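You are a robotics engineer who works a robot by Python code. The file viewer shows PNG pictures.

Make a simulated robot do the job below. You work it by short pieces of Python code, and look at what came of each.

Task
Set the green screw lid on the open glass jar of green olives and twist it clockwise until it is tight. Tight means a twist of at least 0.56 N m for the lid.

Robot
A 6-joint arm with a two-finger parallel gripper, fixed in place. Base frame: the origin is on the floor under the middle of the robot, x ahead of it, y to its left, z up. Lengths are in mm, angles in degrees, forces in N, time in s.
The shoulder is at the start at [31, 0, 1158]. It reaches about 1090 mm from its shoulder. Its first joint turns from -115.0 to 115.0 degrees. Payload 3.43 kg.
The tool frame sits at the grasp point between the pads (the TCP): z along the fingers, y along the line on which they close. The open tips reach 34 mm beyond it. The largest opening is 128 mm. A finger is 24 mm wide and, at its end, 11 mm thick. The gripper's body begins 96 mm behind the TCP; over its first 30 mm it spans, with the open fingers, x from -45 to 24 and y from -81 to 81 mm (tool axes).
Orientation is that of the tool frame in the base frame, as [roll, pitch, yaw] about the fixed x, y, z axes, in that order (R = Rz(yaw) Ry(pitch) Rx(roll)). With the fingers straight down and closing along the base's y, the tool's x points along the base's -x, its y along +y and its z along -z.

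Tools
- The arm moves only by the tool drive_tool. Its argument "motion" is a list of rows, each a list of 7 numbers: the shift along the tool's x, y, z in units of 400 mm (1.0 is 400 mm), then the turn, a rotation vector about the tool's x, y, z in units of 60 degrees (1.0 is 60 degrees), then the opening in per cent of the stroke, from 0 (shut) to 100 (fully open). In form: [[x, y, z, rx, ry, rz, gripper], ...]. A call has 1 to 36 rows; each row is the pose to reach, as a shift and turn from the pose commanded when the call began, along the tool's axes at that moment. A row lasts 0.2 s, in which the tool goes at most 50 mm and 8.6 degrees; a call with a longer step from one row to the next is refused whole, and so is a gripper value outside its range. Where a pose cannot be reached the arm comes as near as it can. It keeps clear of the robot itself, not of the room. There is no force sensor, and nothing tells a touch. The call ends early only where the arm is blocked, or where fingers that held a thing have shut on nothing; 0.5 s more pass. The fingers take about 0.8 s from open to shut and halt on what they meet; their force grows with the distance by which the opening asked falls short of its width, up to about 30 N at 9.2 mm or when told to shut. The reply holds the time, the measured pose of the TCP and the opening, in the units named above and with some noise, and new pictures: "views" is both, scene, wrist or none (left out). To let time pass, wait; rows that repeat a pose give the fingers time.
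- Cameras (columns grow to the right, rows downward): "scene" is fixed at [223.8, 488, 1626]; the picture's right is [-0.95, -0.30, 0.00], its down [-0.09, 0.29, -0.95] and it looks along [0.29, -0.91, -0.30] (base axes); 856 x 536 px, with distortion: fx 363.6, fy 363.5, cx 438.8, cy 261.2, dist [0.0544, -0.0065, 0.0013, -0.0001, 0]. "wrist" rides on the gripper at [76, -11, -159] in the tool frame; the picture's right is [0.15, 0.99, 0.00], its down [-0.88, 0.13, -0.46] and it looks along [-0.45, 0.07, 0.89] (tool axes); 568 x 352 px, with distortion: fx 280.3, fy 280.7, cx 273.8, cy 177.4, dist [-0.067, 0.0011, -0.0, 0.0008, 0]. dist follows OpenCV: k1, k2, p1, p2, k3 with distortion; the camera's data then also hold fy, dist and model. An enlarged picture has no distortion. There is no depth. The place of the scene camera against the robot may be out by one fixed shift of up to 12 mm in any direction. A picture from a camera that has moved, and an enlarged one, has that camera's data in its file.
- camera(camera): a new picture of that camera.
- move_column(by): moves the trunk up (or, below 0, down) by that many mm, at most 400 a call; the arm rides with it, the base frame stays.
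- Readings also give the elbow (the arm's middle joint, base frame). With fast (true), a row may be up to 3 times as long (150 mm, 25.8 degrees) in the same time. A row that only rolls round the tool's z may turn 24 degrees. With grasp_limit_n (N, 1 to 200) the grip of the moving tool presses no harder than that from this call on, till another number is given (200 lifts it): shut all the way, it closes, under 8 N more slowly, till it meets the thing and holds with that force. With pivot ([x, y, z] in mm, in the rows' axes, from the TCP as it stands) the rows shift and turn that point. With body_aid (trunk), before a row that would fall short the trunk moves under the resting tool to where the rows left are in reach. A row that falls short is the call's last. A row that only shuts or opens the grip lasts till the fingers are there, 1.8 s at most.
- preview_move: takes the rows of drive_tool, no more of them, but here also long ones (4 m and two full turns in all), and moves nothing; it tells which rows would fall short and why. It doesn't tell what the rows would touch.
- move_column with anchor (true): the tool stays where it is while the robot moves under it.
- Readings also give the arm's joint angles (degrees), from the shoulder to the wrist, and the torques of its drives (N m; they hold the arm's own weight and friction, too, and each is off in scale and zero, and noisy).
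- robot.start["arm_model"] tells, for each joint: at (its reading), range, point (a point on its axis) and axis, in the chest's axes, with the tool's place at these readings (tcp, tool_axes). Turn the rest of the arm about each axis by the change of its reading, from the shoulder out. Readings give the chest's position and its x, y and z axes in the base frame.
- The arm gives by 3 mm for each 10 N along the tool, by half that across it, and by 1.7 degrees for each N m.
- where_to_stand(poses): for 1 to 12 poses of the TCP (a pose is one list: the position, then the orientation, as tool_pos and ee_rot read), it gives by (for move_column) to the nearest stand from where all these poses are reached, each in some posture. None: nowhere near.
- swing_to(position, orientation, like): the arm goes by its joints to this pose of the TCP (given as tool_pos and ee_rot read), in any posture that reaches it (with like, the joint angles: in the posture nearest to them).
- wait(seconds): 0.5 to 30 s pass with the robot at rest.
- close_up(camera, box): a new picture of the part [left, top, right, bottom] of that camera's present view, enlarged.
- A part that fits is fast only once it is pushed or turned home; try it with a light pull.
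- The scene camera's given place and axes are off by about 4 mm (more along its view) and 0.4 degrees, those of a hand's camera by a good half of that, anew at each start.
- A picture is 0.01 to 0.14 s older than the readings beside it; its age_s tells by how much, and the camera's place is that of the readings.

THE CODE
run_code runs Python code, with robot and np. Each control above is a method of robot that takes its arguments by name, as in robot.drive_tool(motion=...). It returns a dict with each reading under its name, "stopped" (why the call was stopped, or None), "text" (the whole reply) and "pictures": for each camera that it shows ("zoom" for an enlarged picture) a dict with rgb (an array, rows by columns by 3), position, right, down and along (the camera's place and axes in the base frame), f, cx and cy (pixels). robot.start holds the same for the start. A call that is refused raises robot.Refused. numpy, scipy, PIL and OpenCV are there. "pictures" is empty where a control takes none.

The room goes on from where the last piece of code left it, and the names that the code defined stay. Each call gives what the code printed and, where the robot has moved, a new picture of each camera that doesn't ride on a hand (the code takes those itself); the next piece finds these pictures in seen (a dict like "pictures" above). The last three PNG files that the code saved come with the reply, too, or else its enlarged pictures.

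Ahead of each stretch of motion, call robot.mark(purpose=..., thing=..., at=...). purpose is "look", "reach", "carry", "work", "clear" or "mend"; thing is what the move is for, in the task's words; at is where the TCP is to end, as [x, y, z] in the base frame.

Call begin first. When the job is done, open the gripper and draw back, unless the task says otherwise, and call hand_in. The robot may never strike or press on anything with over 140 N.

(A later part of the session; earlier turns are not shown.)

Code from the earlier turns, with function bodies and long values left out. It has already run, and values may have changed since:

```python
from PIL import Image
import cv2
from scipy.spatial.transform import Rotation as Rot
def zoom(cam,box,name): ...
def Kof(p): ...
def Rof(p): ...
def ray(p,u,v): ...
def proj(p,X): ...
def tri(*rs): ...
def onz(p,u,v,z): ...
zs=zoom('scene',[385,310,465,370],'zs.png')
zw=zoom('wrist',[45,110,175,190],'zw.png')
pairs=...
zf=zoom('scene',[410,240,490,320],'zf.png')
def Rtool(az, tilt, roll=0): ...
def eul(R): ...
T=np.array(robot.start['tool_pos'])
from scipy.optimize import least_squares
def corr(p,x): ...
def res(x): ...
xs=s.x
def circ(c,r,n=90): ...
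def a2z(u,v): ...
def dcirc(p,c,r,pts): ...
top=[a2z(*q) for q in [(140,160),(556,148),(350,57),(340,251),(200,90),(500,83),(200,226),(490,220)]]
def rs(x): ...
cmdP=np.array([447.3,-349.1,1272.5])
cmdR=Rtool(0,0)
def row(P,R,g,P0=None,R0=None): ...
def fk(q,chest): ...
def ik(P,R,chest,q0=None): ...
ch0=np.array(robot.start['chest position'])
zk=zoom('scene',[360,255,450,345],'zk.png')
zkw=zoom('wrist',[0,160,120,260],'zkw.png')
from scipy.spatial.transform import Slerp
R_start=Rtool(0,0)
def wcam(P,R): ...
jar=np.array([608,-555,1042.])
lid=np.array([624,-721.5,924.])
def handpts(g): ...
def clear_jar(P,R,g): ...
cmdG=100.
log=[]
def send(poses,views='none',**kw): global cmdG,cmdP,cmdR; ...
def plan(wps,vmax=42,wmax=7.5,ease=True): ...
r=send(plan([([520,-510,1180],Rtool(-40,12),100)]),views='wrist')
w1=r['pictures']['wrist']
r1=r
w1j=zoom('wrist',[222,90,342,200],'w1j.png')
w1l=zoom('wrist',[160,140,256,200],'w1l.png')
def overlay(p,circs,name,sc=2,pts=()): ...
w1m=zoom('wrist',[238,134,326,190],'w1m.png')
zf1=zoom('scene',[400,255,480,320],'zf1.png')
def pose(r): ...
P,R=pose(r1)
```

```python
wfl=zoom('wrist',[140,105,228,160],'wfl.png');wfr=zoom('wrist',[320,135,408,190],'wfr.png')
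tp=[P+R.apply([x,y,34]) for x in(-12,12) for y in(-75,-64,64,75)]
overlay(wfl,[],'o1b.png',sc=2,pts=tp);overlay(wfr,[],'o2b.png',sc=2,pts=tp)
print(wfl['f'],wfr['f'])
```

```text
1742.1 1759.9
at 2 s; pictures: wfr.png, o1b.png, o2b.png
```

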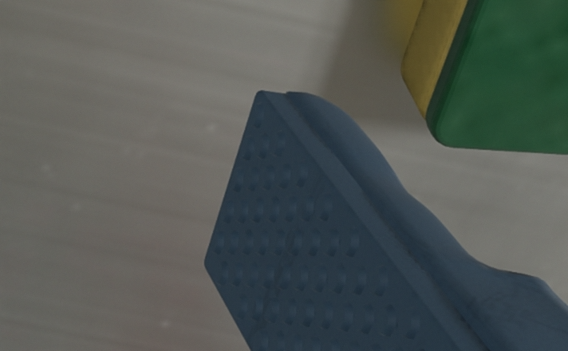

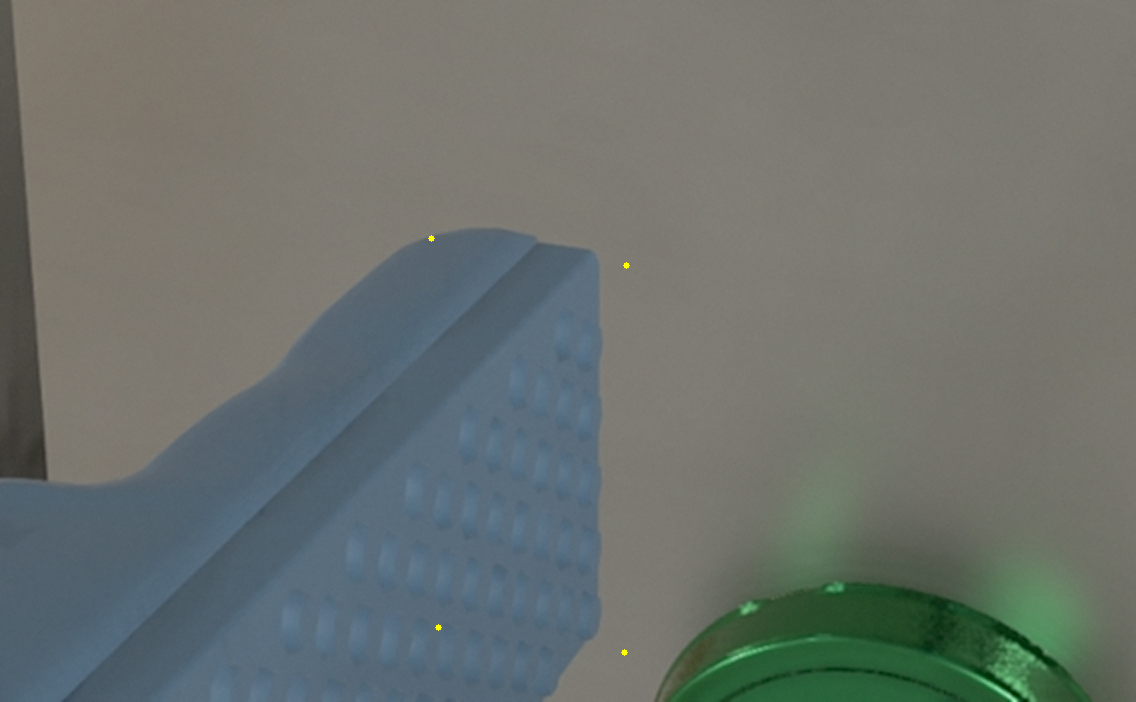

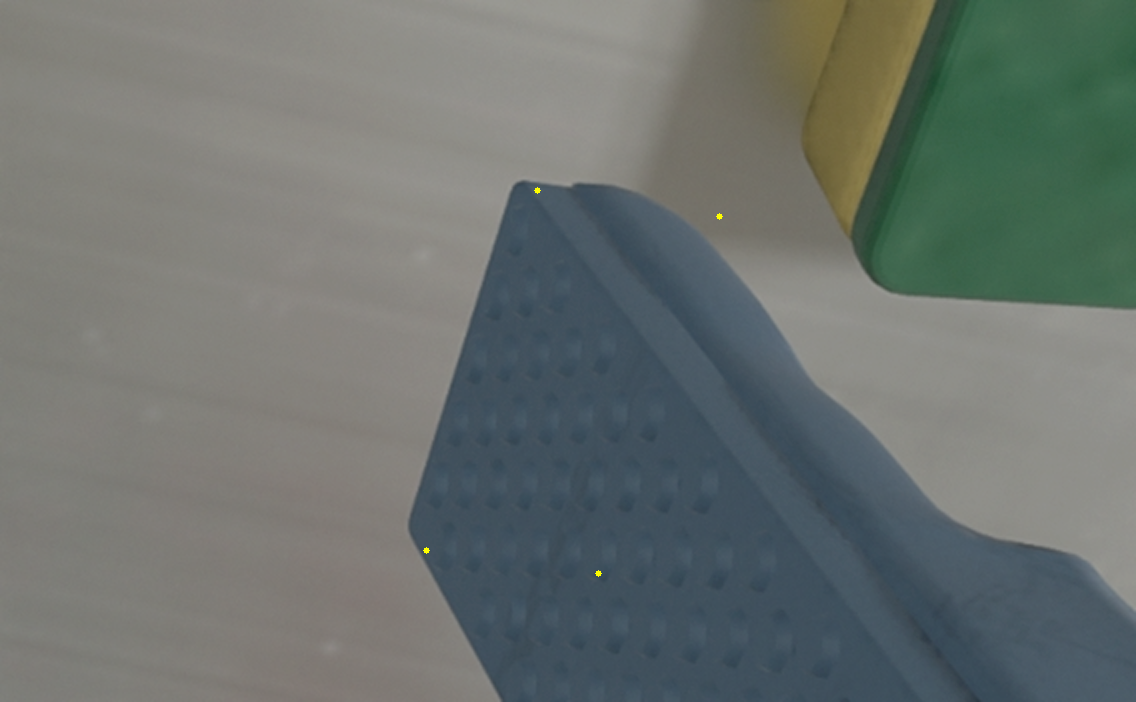

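```python
Rg=Rtool(-48,22)
ps=plan([([578,-660,1095],Rtool(-46,19),82),([606,-704,995],Rg,72)])
print([round(clear_jar(*(p[0],p[1],p[2]*1.28))) for p in ps])
print(robot.preview_move(motion=[row(*p) for p in ps])['text'])
assert min(clear_jar(p[0],p[1],p[2]*1.28) for p in ps)>15
r=send(ps,views='wrist');r2=r
w2=r['pictures']['wrist'];Image.fromarray(w2['rgb']).save('w2.png')
u,v=proj(w2,lid)[0]
w2l=zoom('wrist',[int(u-66),int(v-45),int(u+66),int(v+37)],'w2l.png')
overlay(w2l,[(lid,34),(lid-[0,0,15],34.5)],'o2.png')
```

```text
[106, 91, 74, 56, 36, 24, 33, 37, 38, 32]
every row is in reach
time: 4.8
tool_pos: [605.6, -702.9, 994.3]
ee_rot: [-179.9, 21.8, 132.1]
finger_gap: 90.8
joint angles: [51.0, 65.4, 0.0, 39.3, 1.3, 53.4, -3.6]
joint torques: [0.63, -56.51, -0.01, -13.51, -0.05, -0.59, -0.13]
elbow: [282.9, -309.3, 1298.0]
joints allow a turn about the tool's z of: [170.0, -160.0]
trunk travel left (down, up): [-673.0, 117.0]
chest position: [30.2, -0.7, 1157.4]
chest axes: [[1.0, 0.0, 0.0], [0.0, 1.0, 0.0001], [0.0, -0.0001, 1.0]]
stopped None cmd [ 606. -704.  995.] [-180.0, 22.0, 132.0]
at 5 s; pictures: scene, w2.png, w2l.png, o2.png
```

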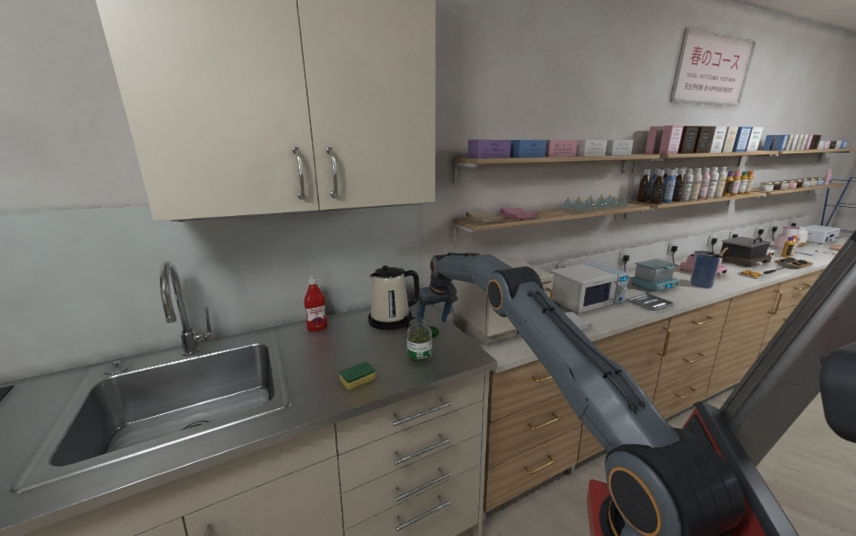

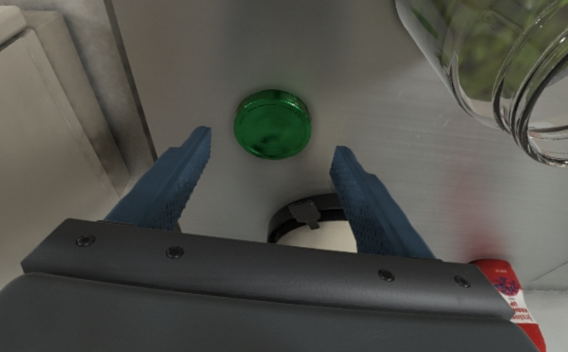

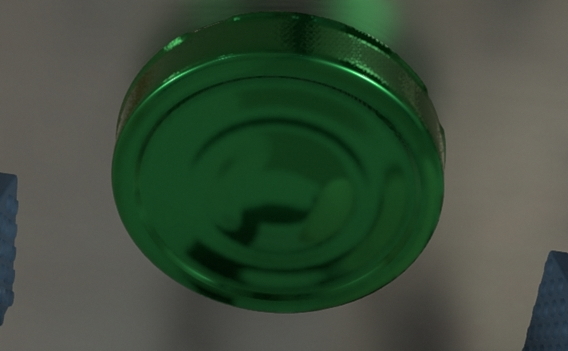

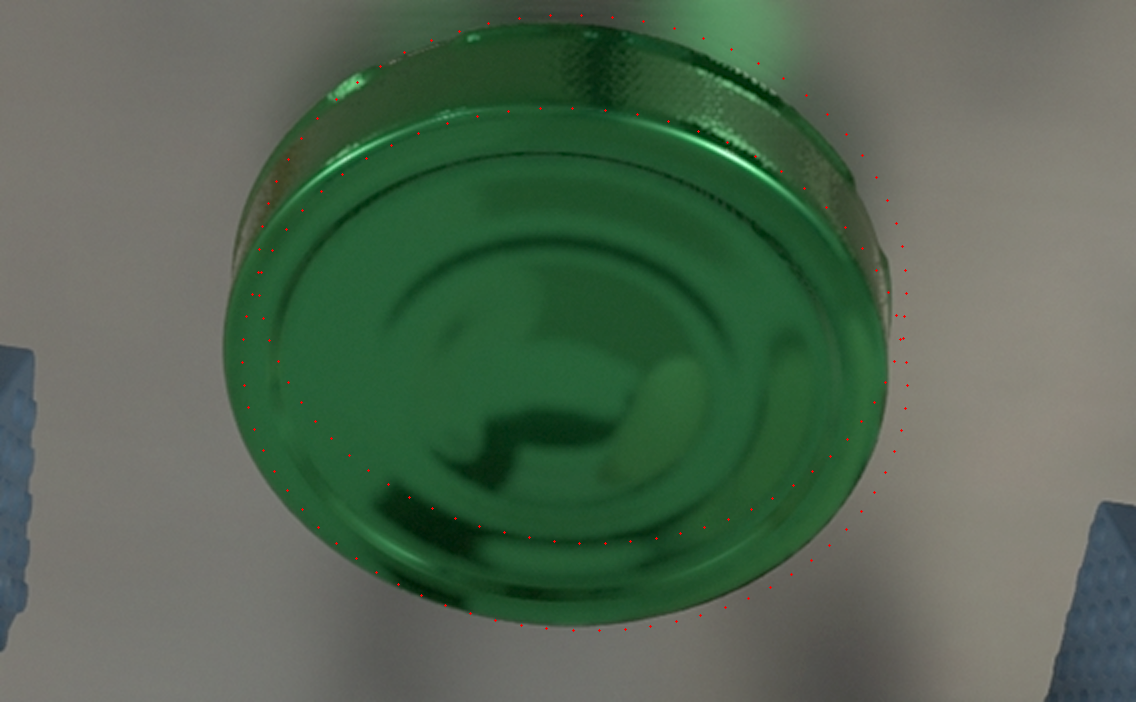

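```python
w2m=zoom('wrist',[430,40,568,175],'w2m.png')
overlay(w2m,[(jar,32.4)],'o1.png')
zf2=zoom('scene',[390,285,478,345],'zf2.png')
P2,R2=pose(r2)
overlay(corr(zf2,xs),[(lid,34),(lid-[0,0,15],34),(jar,32.4)],'o3.png',sc=1.5,pts=[P2+R2.apply([x,y,34]) for x in(-12,12) for y in(-45.4,45.4)])
```

```text
at 5 s; pictures: o1.png, zf2.png, o3.png
```

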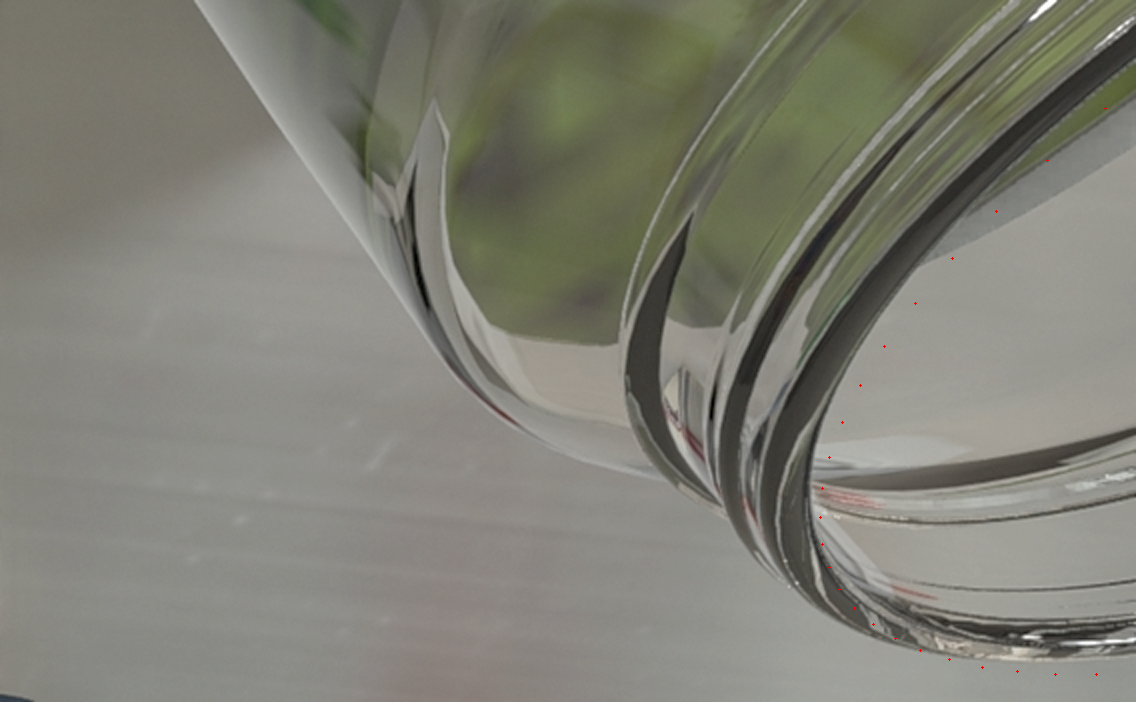

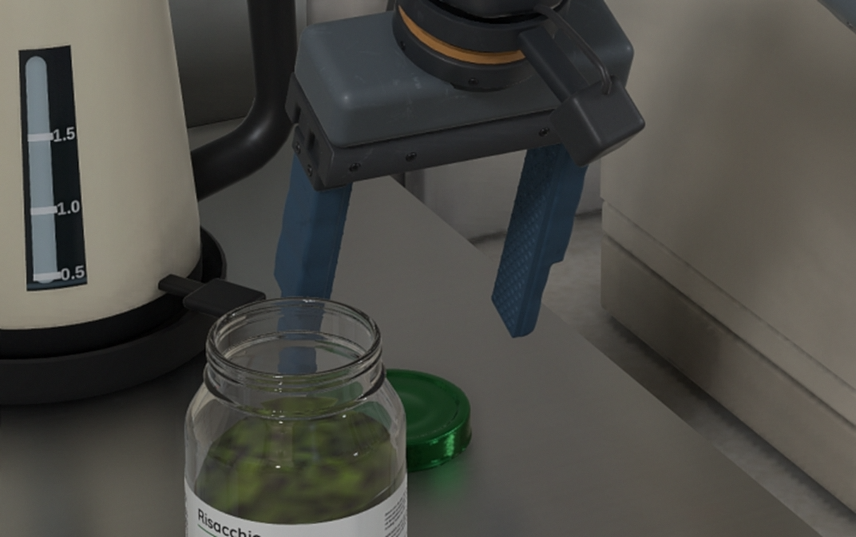

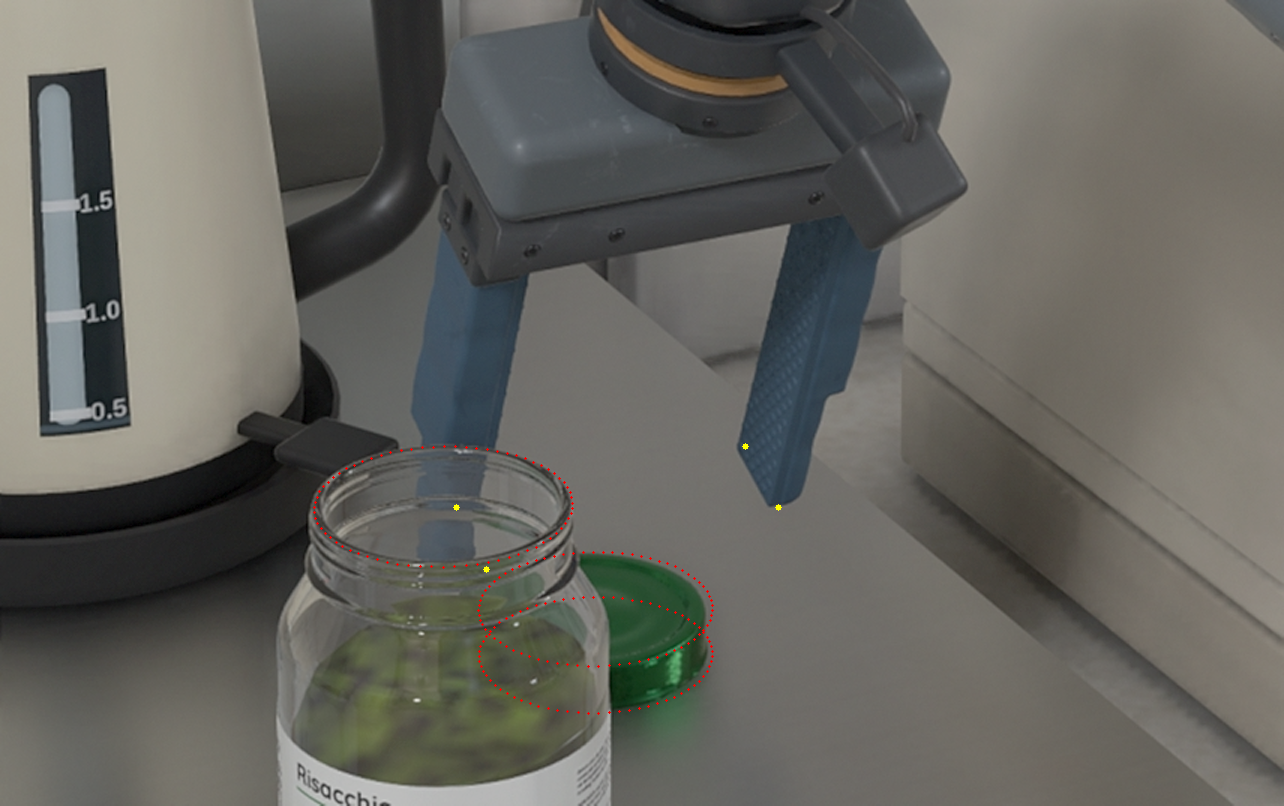

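```python
def h(pts,sc=2): return [((u+.5)/sc-.5,(v+.5)/sc-.5) for u,v in pts]
def wcorr(p,PR,xw,dp=np.zeros(6)):
    P,R=PR; q=dict(p)
    dR=Rot.from_rotvec(np.radians(dp[3:])); Rc=dR*R*Rot.from_rotvec(np.radians(xw[3:]))*R.inv()
    q['position']=P+dp[:3]+dR.apply(np.array(p['position'])-P+R.apply(xw[:3]))
    for k in('right','down','along'): q[k]=Rc.apply(p[k])
    return q
def cres(p,c,r,pts):
    return [np.linalg.norm(onz(p,u,v,c[2])[:2]-np.array(c[:2]))-r for u,v in pts]
PR=[(T,R_start),pose(r1),pose(r2)]
lidtop={0:(zw,[(73,150),(205,228),(165,237),(110,213),(85,183),(222,196)]),
1:(w1l,h([(343,315),(365,395),(430,468),(520,514),(610,526),(700,510),(765,452),(785,390)])),
2:(w2l,h([(223,350),(245,450),(330,548),(450,608),(575,626),(700,609),(800,555),(870,460),(888,380)]))}
lidbot={1:(w1l,h([(560,126),(640,141),(720,187),(400,182),(802,330)])),2:(w2l,h([(550,23),(650,33),(780,100),(850,178),(300,120),(250,195),(891,290)]))}
mouth={1:(w1m,h([(231,380),(250,465),(320,555),(430,617),(560,638),(690,617),(800,553),(865,470),(888,380),(560,110),(400,143),(720,141)])),
2:(w2m,h([(1040,660),(920,650),(840,622),(1130,655),(760,480),(800,370),(900,240),(1000,138),(1100,50)]))}
def rb(x):
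    xs_,xw=x[:6],x[6:12];dp=x[12:30].reshape(3,6);L=x[30:35];J=x[35:39];fw,fl=x[39:41]
    r=list(xs_[:3]/8)+list(xs_[3:]/.35)+list(xw[:3]/2)+list(xw[3:]/.25)+list((dp[:,:3]/.4).ravel())+list((dp[:,3:]/.1).ravel())+[(fw-11.5)/1,(fl-33.7)/.7]
    W=lambda i,p:wcorr(p,PR[i],xw,dp[i])
    tp=lambda i,v:PR[i][0]+dp[i,:3]+(Rot.from_rotvec(np.radians(dp[i,3:]))*PR[i][1]).apply(v)
    for i,p,v,uv in [(0,zf,[fw,-64,fl],(494,333)),(0,zf,[-fw,-64,fl],(436,327)),(1,zf1,[-fw,-64,fl],(541,333)),(1,zf1,[fw,-64,fl],(574,363)),(2,zf2,[-fw,-45.4,fl],(491,298)),(2,zf2,[fw,-45.4,fl],(514,337))]:
        r+=list((proj(corr(p,xs_),tp(i,v))[0]-uv)/2)
    for p,v,uv in [(wfl,[fw,-64,fl],(598,250)),(wfl,[-fw,-64,fl],(597,634)),(wfr,[fw,64,fl],(516,179)),(wfr,[-fw,64,fl],(408,528))]:
        r+=list((proj(W(1,p),tp(1,v))[0]-h([uv])[0])/3)
    for i,(p,pts) in lidtop.items(): r+=list(np.array(cres(W(i,p),L[:3],L[3],pts))/.5)
    for i,(p,pts) in lidbot.items(): r+=list(np.array(cres(W(i,p),[L[0],L[1],L[4]],L[3]+.5,pts))/.6)
    r+=list(np.array(cres(corr(zs,xs_),L[:3],L[3],[a2z(*q) for q in[(600,229),(700,248),(760,290),(772,320)]]))/1)
    for i,(p,pts) in mouth.items(): r+=list(np.array(cres(W(i,p),J[:3],J[3],pts))/(.5 if i==1 else 1))
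    r+=list(np.array(cres(corr(zs,xs_),J[:3],J[3],top))/1)
    for k,(a,b) in pairs.items():
        if k=='lid':continue
        ra,rb_=ray(corr(a[0],xs_),*a[1:]),ray(W(0,b[0]),*b[1:])
        n=np.cross(ra[1],rb_[1]);n/=np.linalg.norm(n); r.append((ra[0]-rb_[0])@n/2)
        if k in('corner','sp1b','sp2b'): r.append((tri(ra,rb_)[0][2]-L[4])/2)
    return np.array(r)
x0=np.r_[xs,np.zeros(24),lid,34,909,jar,32.4,11.5,33.7]
sb=least_squares(rb,x0);x=sb.x
sd=np.sqrt(np.diag(np.linalg.inv(sb.jac.T@sb.jac)))
print('scene',x[:6].round(2),'wrist',x[6:12].round(2));print(x[12:30].round(2));print('lid',x[30:35].round(1),sd[30:35].round(1),'jar',x[35:39].round(1),sd[35:39].round(1),x[39:].round(1));print(sb.fun.round(1))
```

```text
scene [-2.67 -2.85 -9.12  0.18  0.45 -0.38] wrist [-0.69  1.73 -0.35  0.02 -0.04  0.07]
[ 0.05 -0.11 -0.04 -0.11  0.03 -0.09 -0.11  0.02  0.19  0.04 -0.07  0.07
  0.06  0.1  -0.12 -0.    0.01  0.01]
lid [ 625.2 -723.1  922.7   34.4  910. ] [0.8 0.9 1.3 0.2 1.4] jar [ 608.  -556.3 1041.4   32.4] [0.6 0.5 0.9 0.1] [11.8 33.6]
[-0.3 -0.4 -1.1  0.5  1.3 -1.1 -0.3  0.9 -0.2  0.1 -0.2  0.3  0.1 -0.3
 -0.1 -0.3  0.   0.5  0.2  0.3 -0.3 -1.1  0.3 -0.9  0.4 -0.7  0.7 -0.
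  0.1  0.1  0.3 -0.2  0.  -0.2  1.1 -0.6 -1.4 -0.1 -1.   0.7  1.  -0.
  0.2  0.1  0.1  0.5  0.2 -0.2 -0.2 -0.4 -0.2  0.5  1.   0.7  0.7 -0.4
 -1.3 -0.4  0.6 -0.3 -0.5 -0.  -0.1  1.1 -0.4 -0.8 -0.2  0.2 -0.2 -0.3
 -0.3  0.8  0.6 -0.3 -0.1  0.3  0.5 -0.6  0.  -0.4 -0.   0.5 -0.3 -0.5
  0.1  0.3  0.3 -0.1 -0.1 -0.4 -0.1  0.   0.2  0.  -0.  -0.2  0.  -0.2
 -0.1  0.1 -0.2 -0.2  0.4 -0.2 -0.1  0.1 -0.2  0.6  0.4 -0.2 -0.4 -0.4
  0.1  0.   0.   0.1 -0.3  0.5  0.4 -0.5 -0.9  0.1  0.6  0.4 -0.2 -0.7
  0.8  0.3 -0.2]
at 5 s; pictures: none, as the robot has not moved
```

```python
xs=x[:6].copy();xw=x[6:12].copy()
lid=np.array([625.2,-723.1,923.7]);jar=np.array([608.0,-556.3,1042.])
Pg=np.array([lid[0],lid[1],914.2])-Rg.apply([3.5,0,33.7]);print(Pg)
r=send(plan([(Pg,Rg,72)],vmax=20),views='wrist');r3=r
w3=r['pictures']['wrist']
w3l=zoom('wrist',[185,100,361,209],'w3l.png')
overlay(wcorr(w3l,pose(r3),xw),[(lid-[0,0,1],34.4),(lid-[0,0,13.7],34.9)],'o2.png')
zf3=zoom('scene',[390,290,478,350],'zf3.png')
P,R=pose(r3);print('low corners',P+R.apply([12,35,33.7]),P+R.apply([12,-35,33.7]))
```

```text
[ 618.92415799 -716.12997133  946.75721898]
time: 6.2
tool_pos: [619.8, -716.4, 945.8]
ee_rot: [-179.9, 21.8, 132.1]
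finger_gap: 90.8
joint angles: [50.8, 74.0, 0.0, 29.0, 1.2, 55.3, -3.4]
joint torques: [0.51, -58.44, -0.4, -13.83, -0.01, -0.63, -0.14]
elbow: [293.4, -322.7, 1234.2]
joints allow a turn about the tool's z of: [170.0, -170.0]
trunk travel left (down, up): [-673.0, 117.0]
chest position: [30.2, -0.8, 1157.4]
chest axes: [[1.0, 0.0, 0.0], [0.0, 1.0, 0.0002], [0.0, -0.0002, 1.0]]
stopped None cmd [ 618.9 -716.1  946.8] [-180.0, 22.0, 132.0]
low corners [ 646.66134406 -694.01028523  909.99694332] [ 594.6926963  -740.9064128   910.11037921]
at 6 s; pictures: scene, w3l.png, o2.png, zf3.png
```

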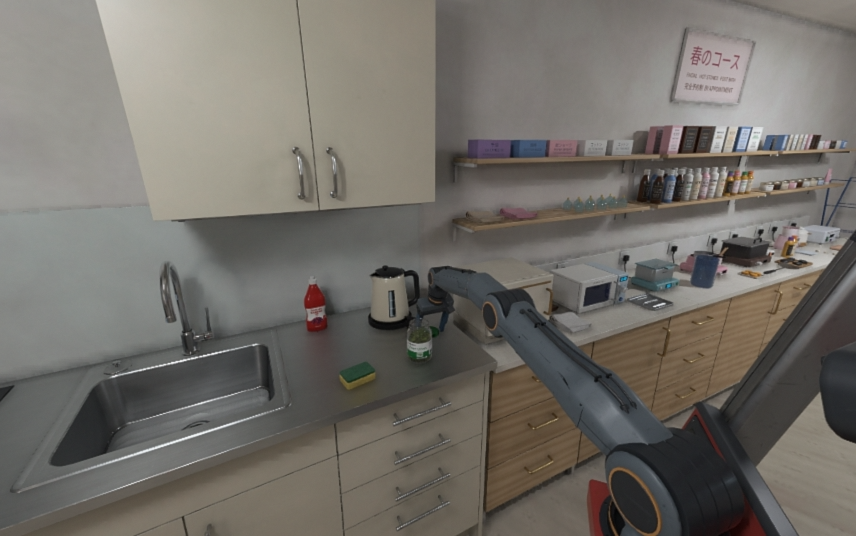

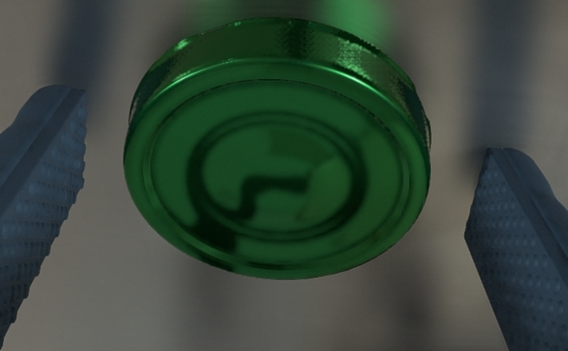

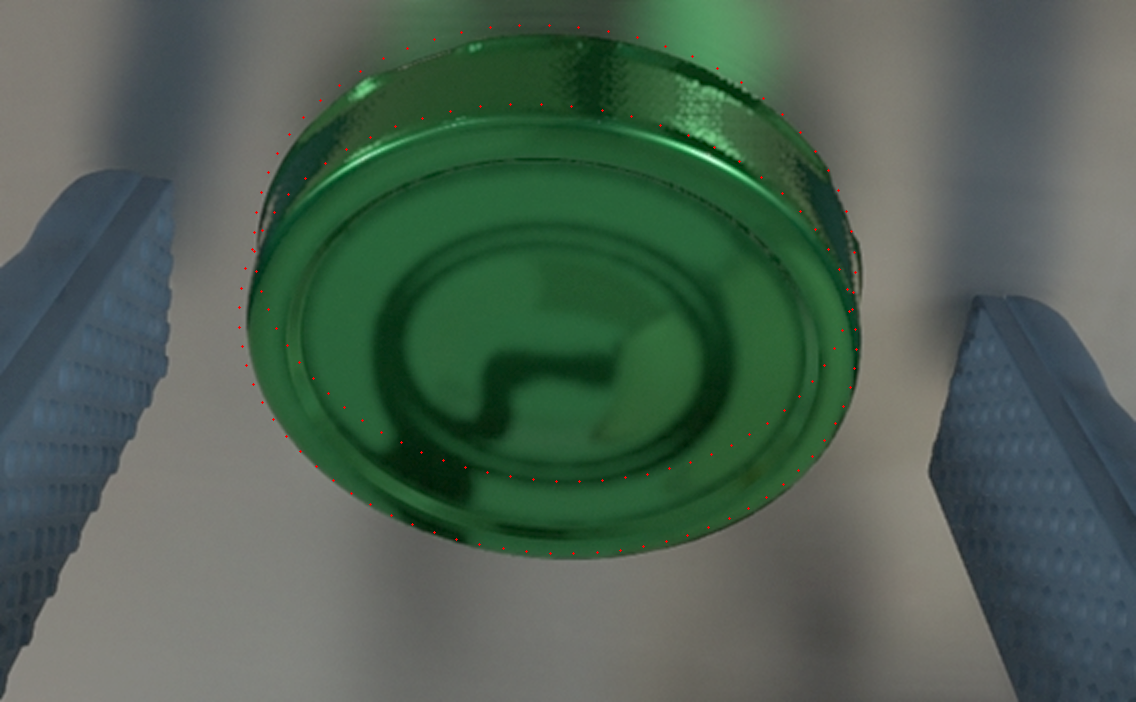

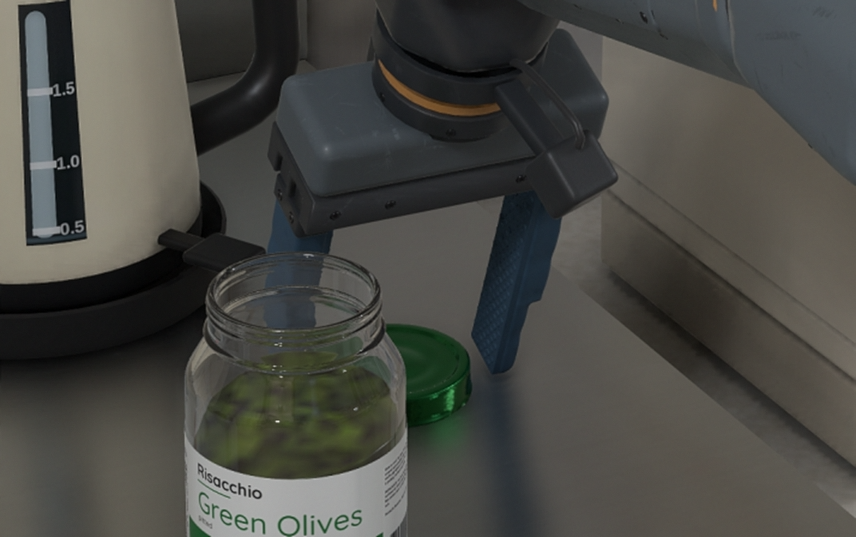

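```python
r=send([(cmdP,cmdR,0)],views='wrist');r4=r
w4l=zoom('wrist',[185,100,361,209],'w4l.png')
overlay(wcorr(w4l,pose(r4),xw),[(lid-[0,0,1],34.4),(lid-[0,0,13.7],34.9)],'o2.png')
zf4=zoom('scene',[390,290,478,350],'zf4.png')
```

```text
time: 7.5
tool_pos: [619.5, -716.2, 946.0]
ee_rot: [-179.9, 21.7, 132.0]
finger_gap: 69.9
joint angles: [50.8, 73.9, 0.0, 29.2, 1.2, 55.2, -3.4]
joint torques: [0.44, -58.18, -0.07, -13.54, -0.08, -0.64, -0.15]
elbow: [291.5, -320.6, 1234.4]
joints allow a turn about the tool's z of: [170.0, -170.0]
trunk travel left (down, up): [-673.0, 117.0]
chest position: [30.2, -0.7, 1157.4]
chest axes: [[1.0, 0.0, 0.0], [0.0, 1.0, 0.0001], [0.0, -0.0001, 1.0]]
stopped None cmd [ 618.9 -716.1  946.8] [-180.0, 22.0, 132.0]
at 8 s; pictures: scene, w4l.png, o2.png, zf4.png
```

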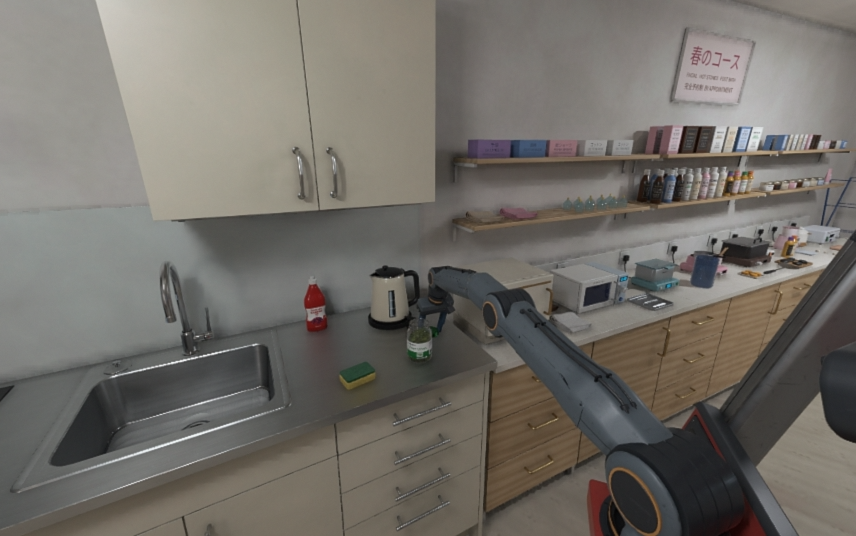

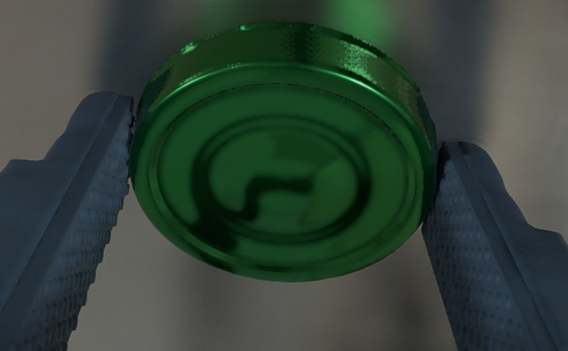

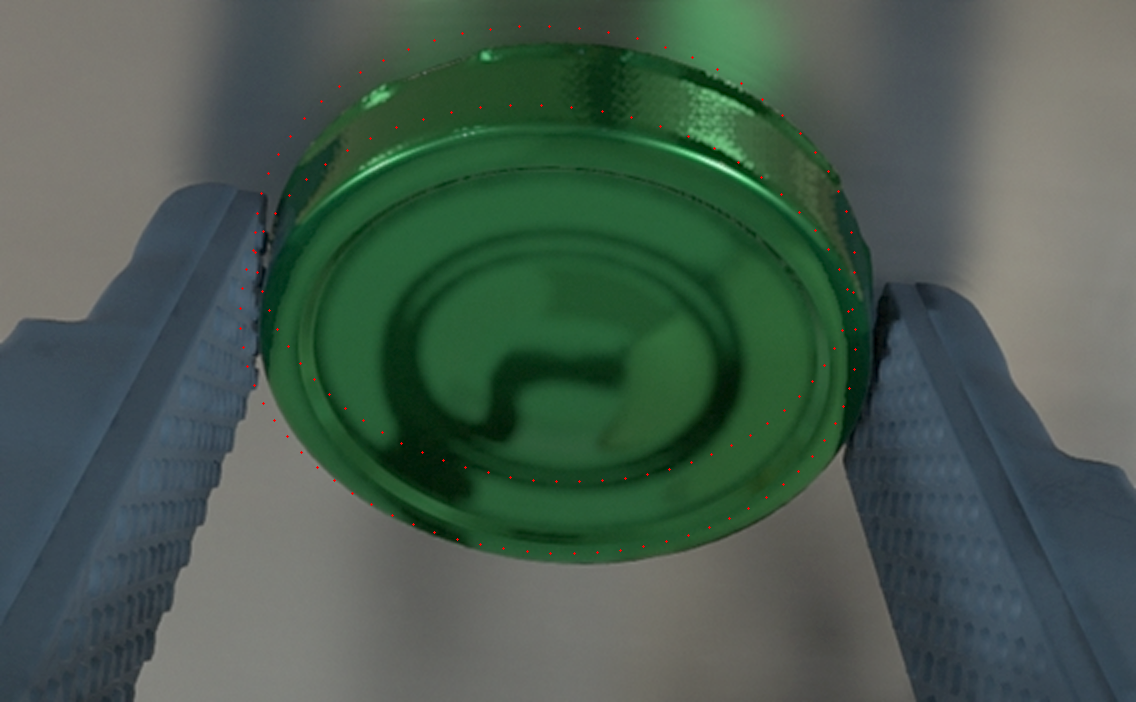

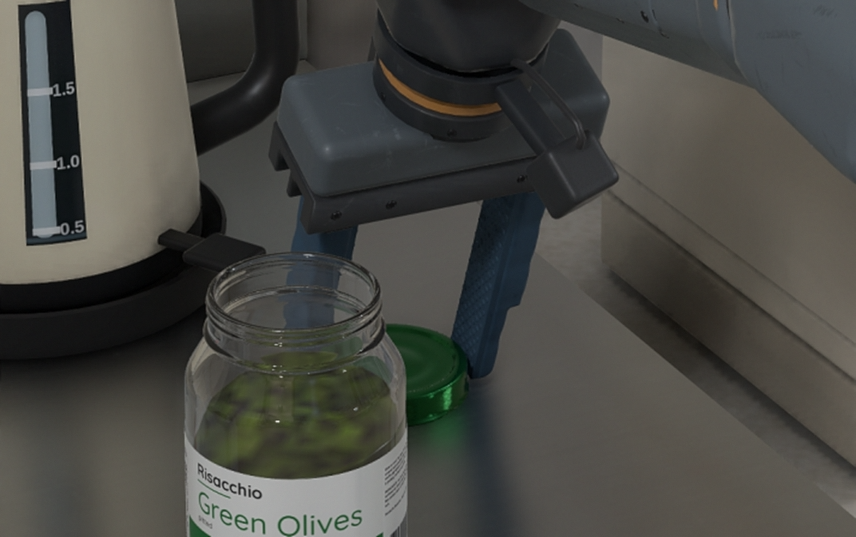

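```python
c4=wcorr(w4l,pose(r4),xw)
t4=h([(262,345),(290,425),(360,497),(460,548),(580,565),(700,548),(790,503),(845,445)])
b4=h([(570,42),(660,55),(760,107),(830,170),(400,80),(300,165)])
s=least_squares(lambda x:np.r_[cres(c4,x[:3],34.5,t4),cres(c4,[x[0],x[1],x[2]-12.7],35,b4),(x[2]-922.7)/1.5],[625,-723,922.7]);print(s.x,s.fun.round(1))
P4,R4=pose(r4)
lidT=R4.inv().apply(s.x+[0,0,1]-P4);nT=R4.inv().apply([0,0,1]);print('lid top in tool',lidT,nT)
lidT[1]*=0.5
tl=21.8
Rh=Rtool(20,tl);Ph=jar+[0,0,14+12]-Rh.apply(lidT);print(Ph)
ps=plan([([615,-712,1030],Rtool(-46,tl),0),([606,-672,1105],Rtool(-27,tl),0),([600,-605,1118],Rtool(2,tl),0),(Ph,Rh,0)])
def clear_lid(P,R):
    c=P+R.apply(lidT);return np.hypot(max(np.linalg.norm(c[:2]-jar[:2])-35-44,0),max(c[2]-14-1042,0))
print([(round(clear_jar(p[0],p[1],70)),round(clear_lid(p[0],p[1]))) for p in ps])
print(robot.preview_move(motion=[row(*p) for p in ps])['text'])
assert min(clear_lid(p[0],p[1]) for p in ps)>10
robot.mark(purpose='carry',thing='green screw lid',at=[float(v) for v in (Ph-[0,0,20]).round(0)])
r=send(ps,views='wrist');r5=r
w5l=zoom('wrist',[175,70,375,200],'w5l.png')
zf5=zoom('scene',[385,295,455,339],'zf5.png')
```

```text
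[ 628.34216557 -723.14820004  922.41098721] [-0.2 -0.3 -0.3  0.3  0.   0.1 -0.  -0.   0.3  0.3 -0.5 -0.3 -0.1  0.1
 -0.2]
lid top in tool [-1.94265133  1.96553494 25.08161981] [-0.36974676 -0.00162164 -0.92913116]
[ 597.88840656 -561.02615833 1090.56649029]
[(25, 89), (38, 88), (61, 85), (57, 72), (50, 55), (38, 45), (33, 38), (36, 37), (38, 39), (37, 38), (28, 29), (16, 18), (11, 12)]
every row is in reach
time: 10.6
tool_pos: [597.3, -559.7, 1089.8]
ee_rot: [179.8, 21.8, -160.0]
finger_gap: 69.9
joint angles: [51.0, 49.5, 0.0, 56.5, 22.3, 68.4, -78.3]
joint torques: [0.48, -50.85, -0.16, -13.49, 0.46, -0.22, -0.1]
elbow: [246.2, -272.5, 1397.8]
joints allow a turn about the tool's z of: [250.0, -90.0]
trunk travel left (down, up): [-673.0, 117.0]
chest position: [30.2, -0.8, 1157.4]
chest axes: [[1.0, 0.0, 0.0], [0.0, 1.0, 0.0001], [0.0, -0.0001, 1.0]]
stopped None cmd [ 597.9 -561.  1090.6] [-180.0, 21.8, -160.0]
at 11 s; pictures: scene, w5l.png, zf5.png
```

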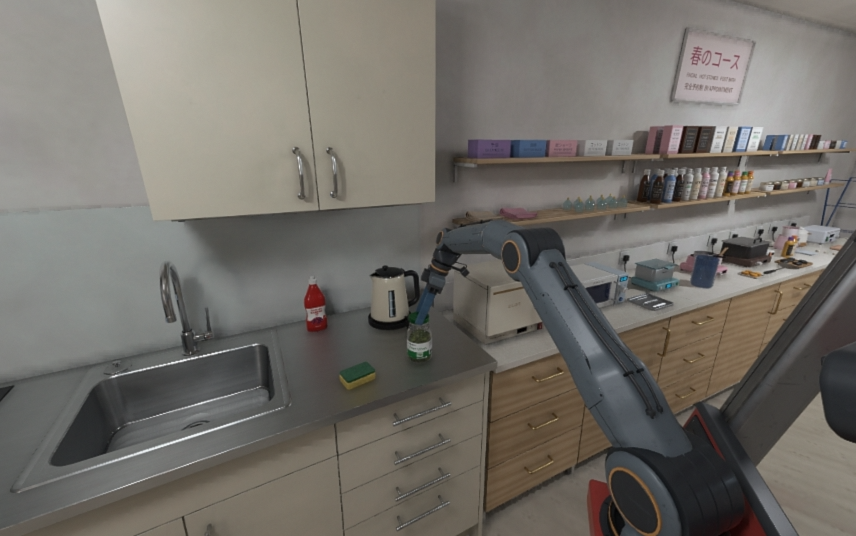

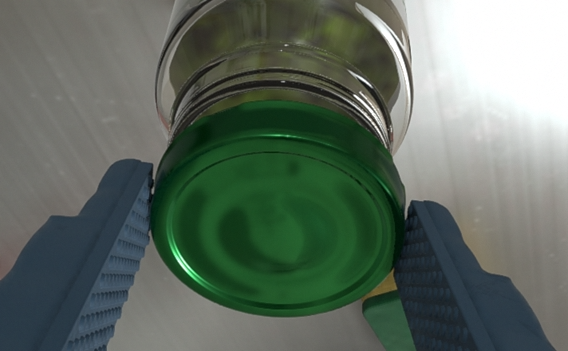

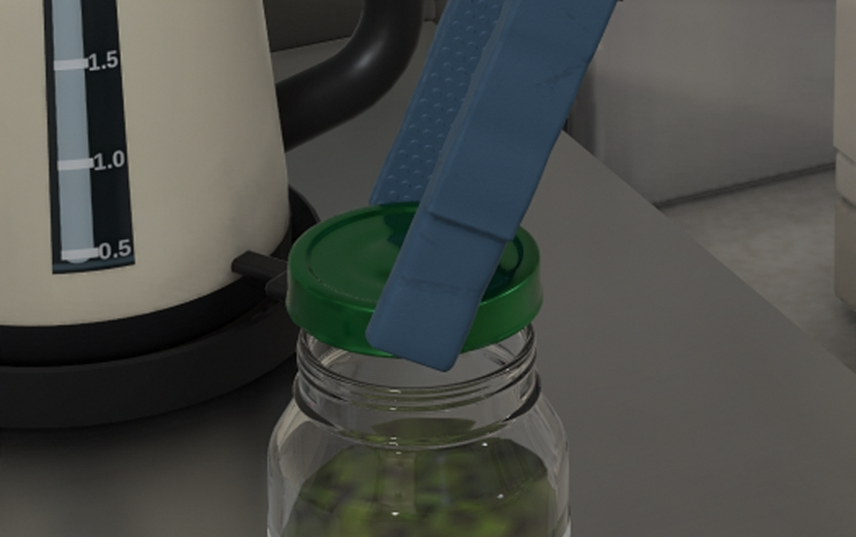

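```python
P5,R5=pose(r5);c5=wcorr(w5l,(P5,R5),xw)
lidT0=lidT.copy();lidT0[1]*=2
L5=P5+R5.apply(lidT0);print(L5)
w5m=zoom('wrist',[205,75,350,165],'w5m.png')
tp=[P5+R5.apply([x,y,33.6]) for x in(-11.8,11.8) for y in(-35,35)]
overlay(wcorr(w5m,(P5,R5),xw),[(L5-[0,0,1],34.5),(L5-[0,0,13.7],35),(jar,32.4)],'o1.png',pts=tp)
overlay(corr(zf5,xs),[(L5-[0,0,1],34.5),(L5-[0,0,13.7],35),(jar,32.4)],'o2.png',pts=tp)
Image.open('o2.png').crop((450,350,1250,1000)).resize((1200,975),Image.BICUBIC).save('o2.png')
w5b=zoom('wrist',[160,0,400,150],'w5b.png')
overlay(wcorr(w5b,(P5,R5),xw),[(jar-[0,0,131],39.1),(jar-[0,0,120],41.5),(jar-[0,0,80],41.5),(jar-[0,0,40],41.5)],'o3.png')
Image.open('o1.png').save('o1.png');Image.open('o2.png').save('o2.png')
```

```text
[ 607.04307937 -553.96897323 1067.24002192]
at 11 s; pictures: o3.png, o1.png, o2.png
```

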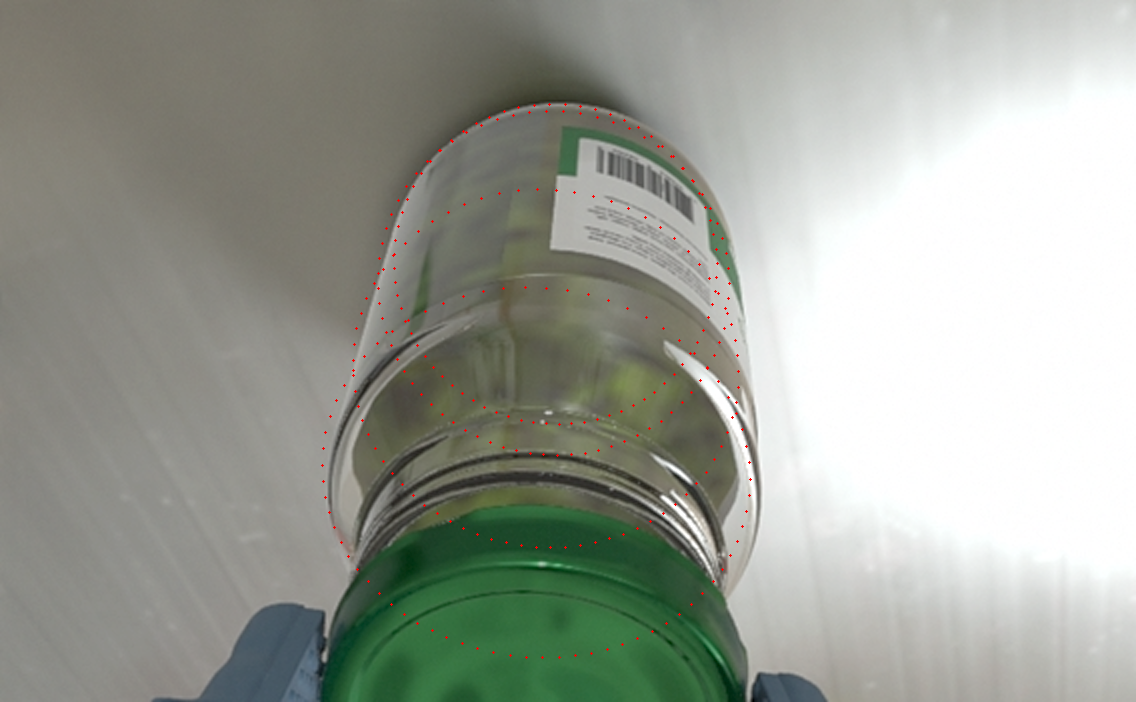

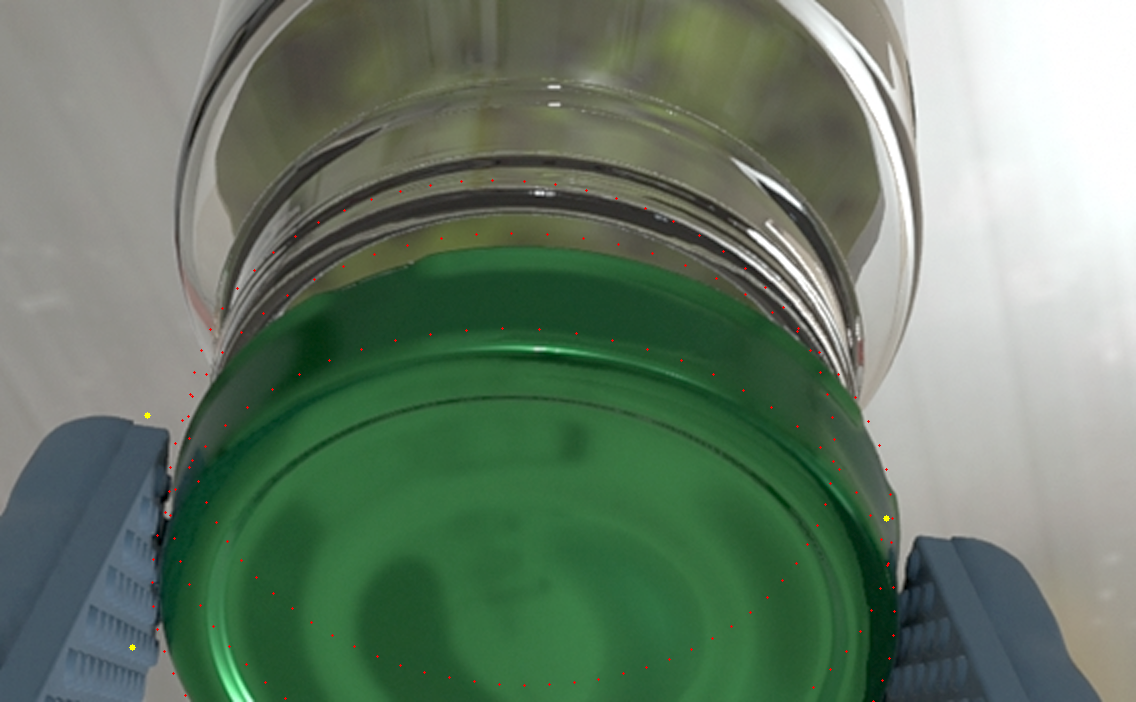

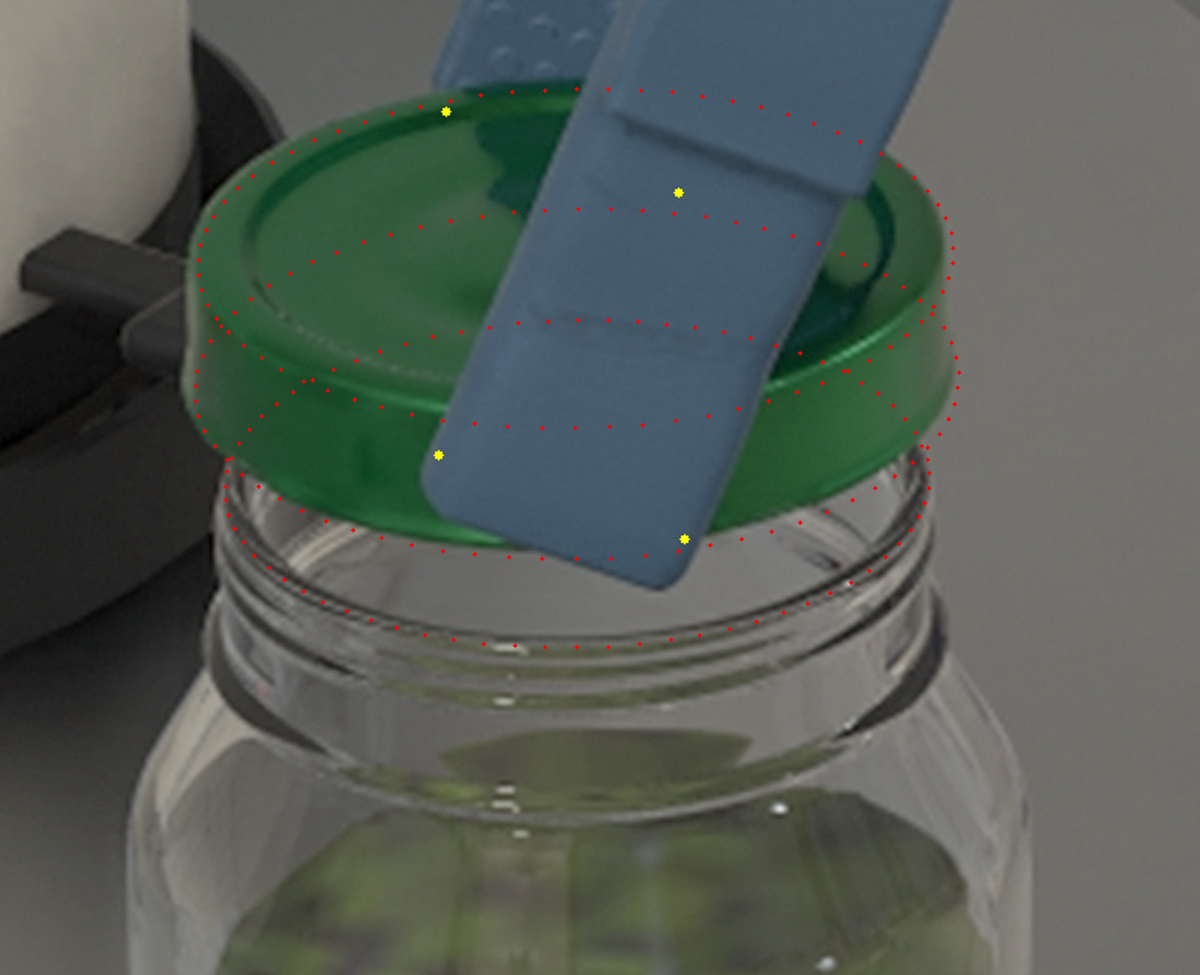

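```python
for rr in (r1,r2,r3,r4,r5):
    P,R=pose(rr);p=rr['pictures']['wrist'];print(R.inv().apply(p['position']-P).round(2),R.inv().apply(p['along']).round(4))
r=send(plan([([597.4,-561.7,1080.5],Rh,0)],vmax=8),views='wrist');r6=r
def look(r,tag,lidtop=None):
    P,R=pose(r);L=P+R.apply(lidT0) if lidtop is None else np.array(lidtop);print('lid top',L.round(1))
    a=zoom('wrist',[205,75,350,165],'tmp.png');b=zoom('scene',[385,295,455,339],'tmp.png');c=zoom('scene',[385,310,465,370],'s'+tag+'.png')
    cs=[(L-[0,0,1],34.5),(L-[0,0,13.7],35),(jar,32.4)]
    overlay(wcorr(a,(P,R),xw),cs,'o1.png');overlay(corr(b,xs),cs,'o2.png')
    Image.open('o2.png').crop((450,350,1250,1000)).resize((1200,975),Image.BICUBIC).save('o2.png')
    return a,b,c
L6=look(r6,'6')
```

```text
[  77.37  -11.39 -159.24] [-0.4505  0.0646  0.8905]
[  77.44  -10.54 -159.77] [-0.4504  0.0671  0.8903]
[  78.14  -10.45 -160.69] [-0.4503  0.0682  0.8903]
[  78.31  -10.6  -160.62] [-0.4515  0.0691  0.8896]
[  77.     -9.47 -160.07] [-0.4521  0.0673  0.8894]
time: 11.7
tool_pos: [598.2, -560.8, 1081.5]
ee_rot: [179.8, 21.8, -160.0]
finger_gap: 69.9
joint angles: [51.0, 50.2, 0.0, 56.5, 22.4, 67.7, -78.5]
joint torques: [0.15, -51.63, -0.29, -13.12, 0.46, -0.23, -0.11]
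elbow: [249.4, -274.3, 1393.1]
joints allow a turn about the tool's z of: [250.0, -90.0]
trunk travel left (down, up): [-673.0, 117.0]
chest position: [30.2, -0.7, 1157.4]
chest axes: [[1.0, 0.0, 0.0], [0.0, 1.0, 0.0001], [0.0, -0.0001, 1.0]]
stopped None cmd [ 597.4 -561.7 1080.5] [-180.0, 21.8, -160.0]
lid top [ 607.9 -555.1 1058.9]
at 12 s; pictures: scene, s6.png, o1.png, o2.png
```

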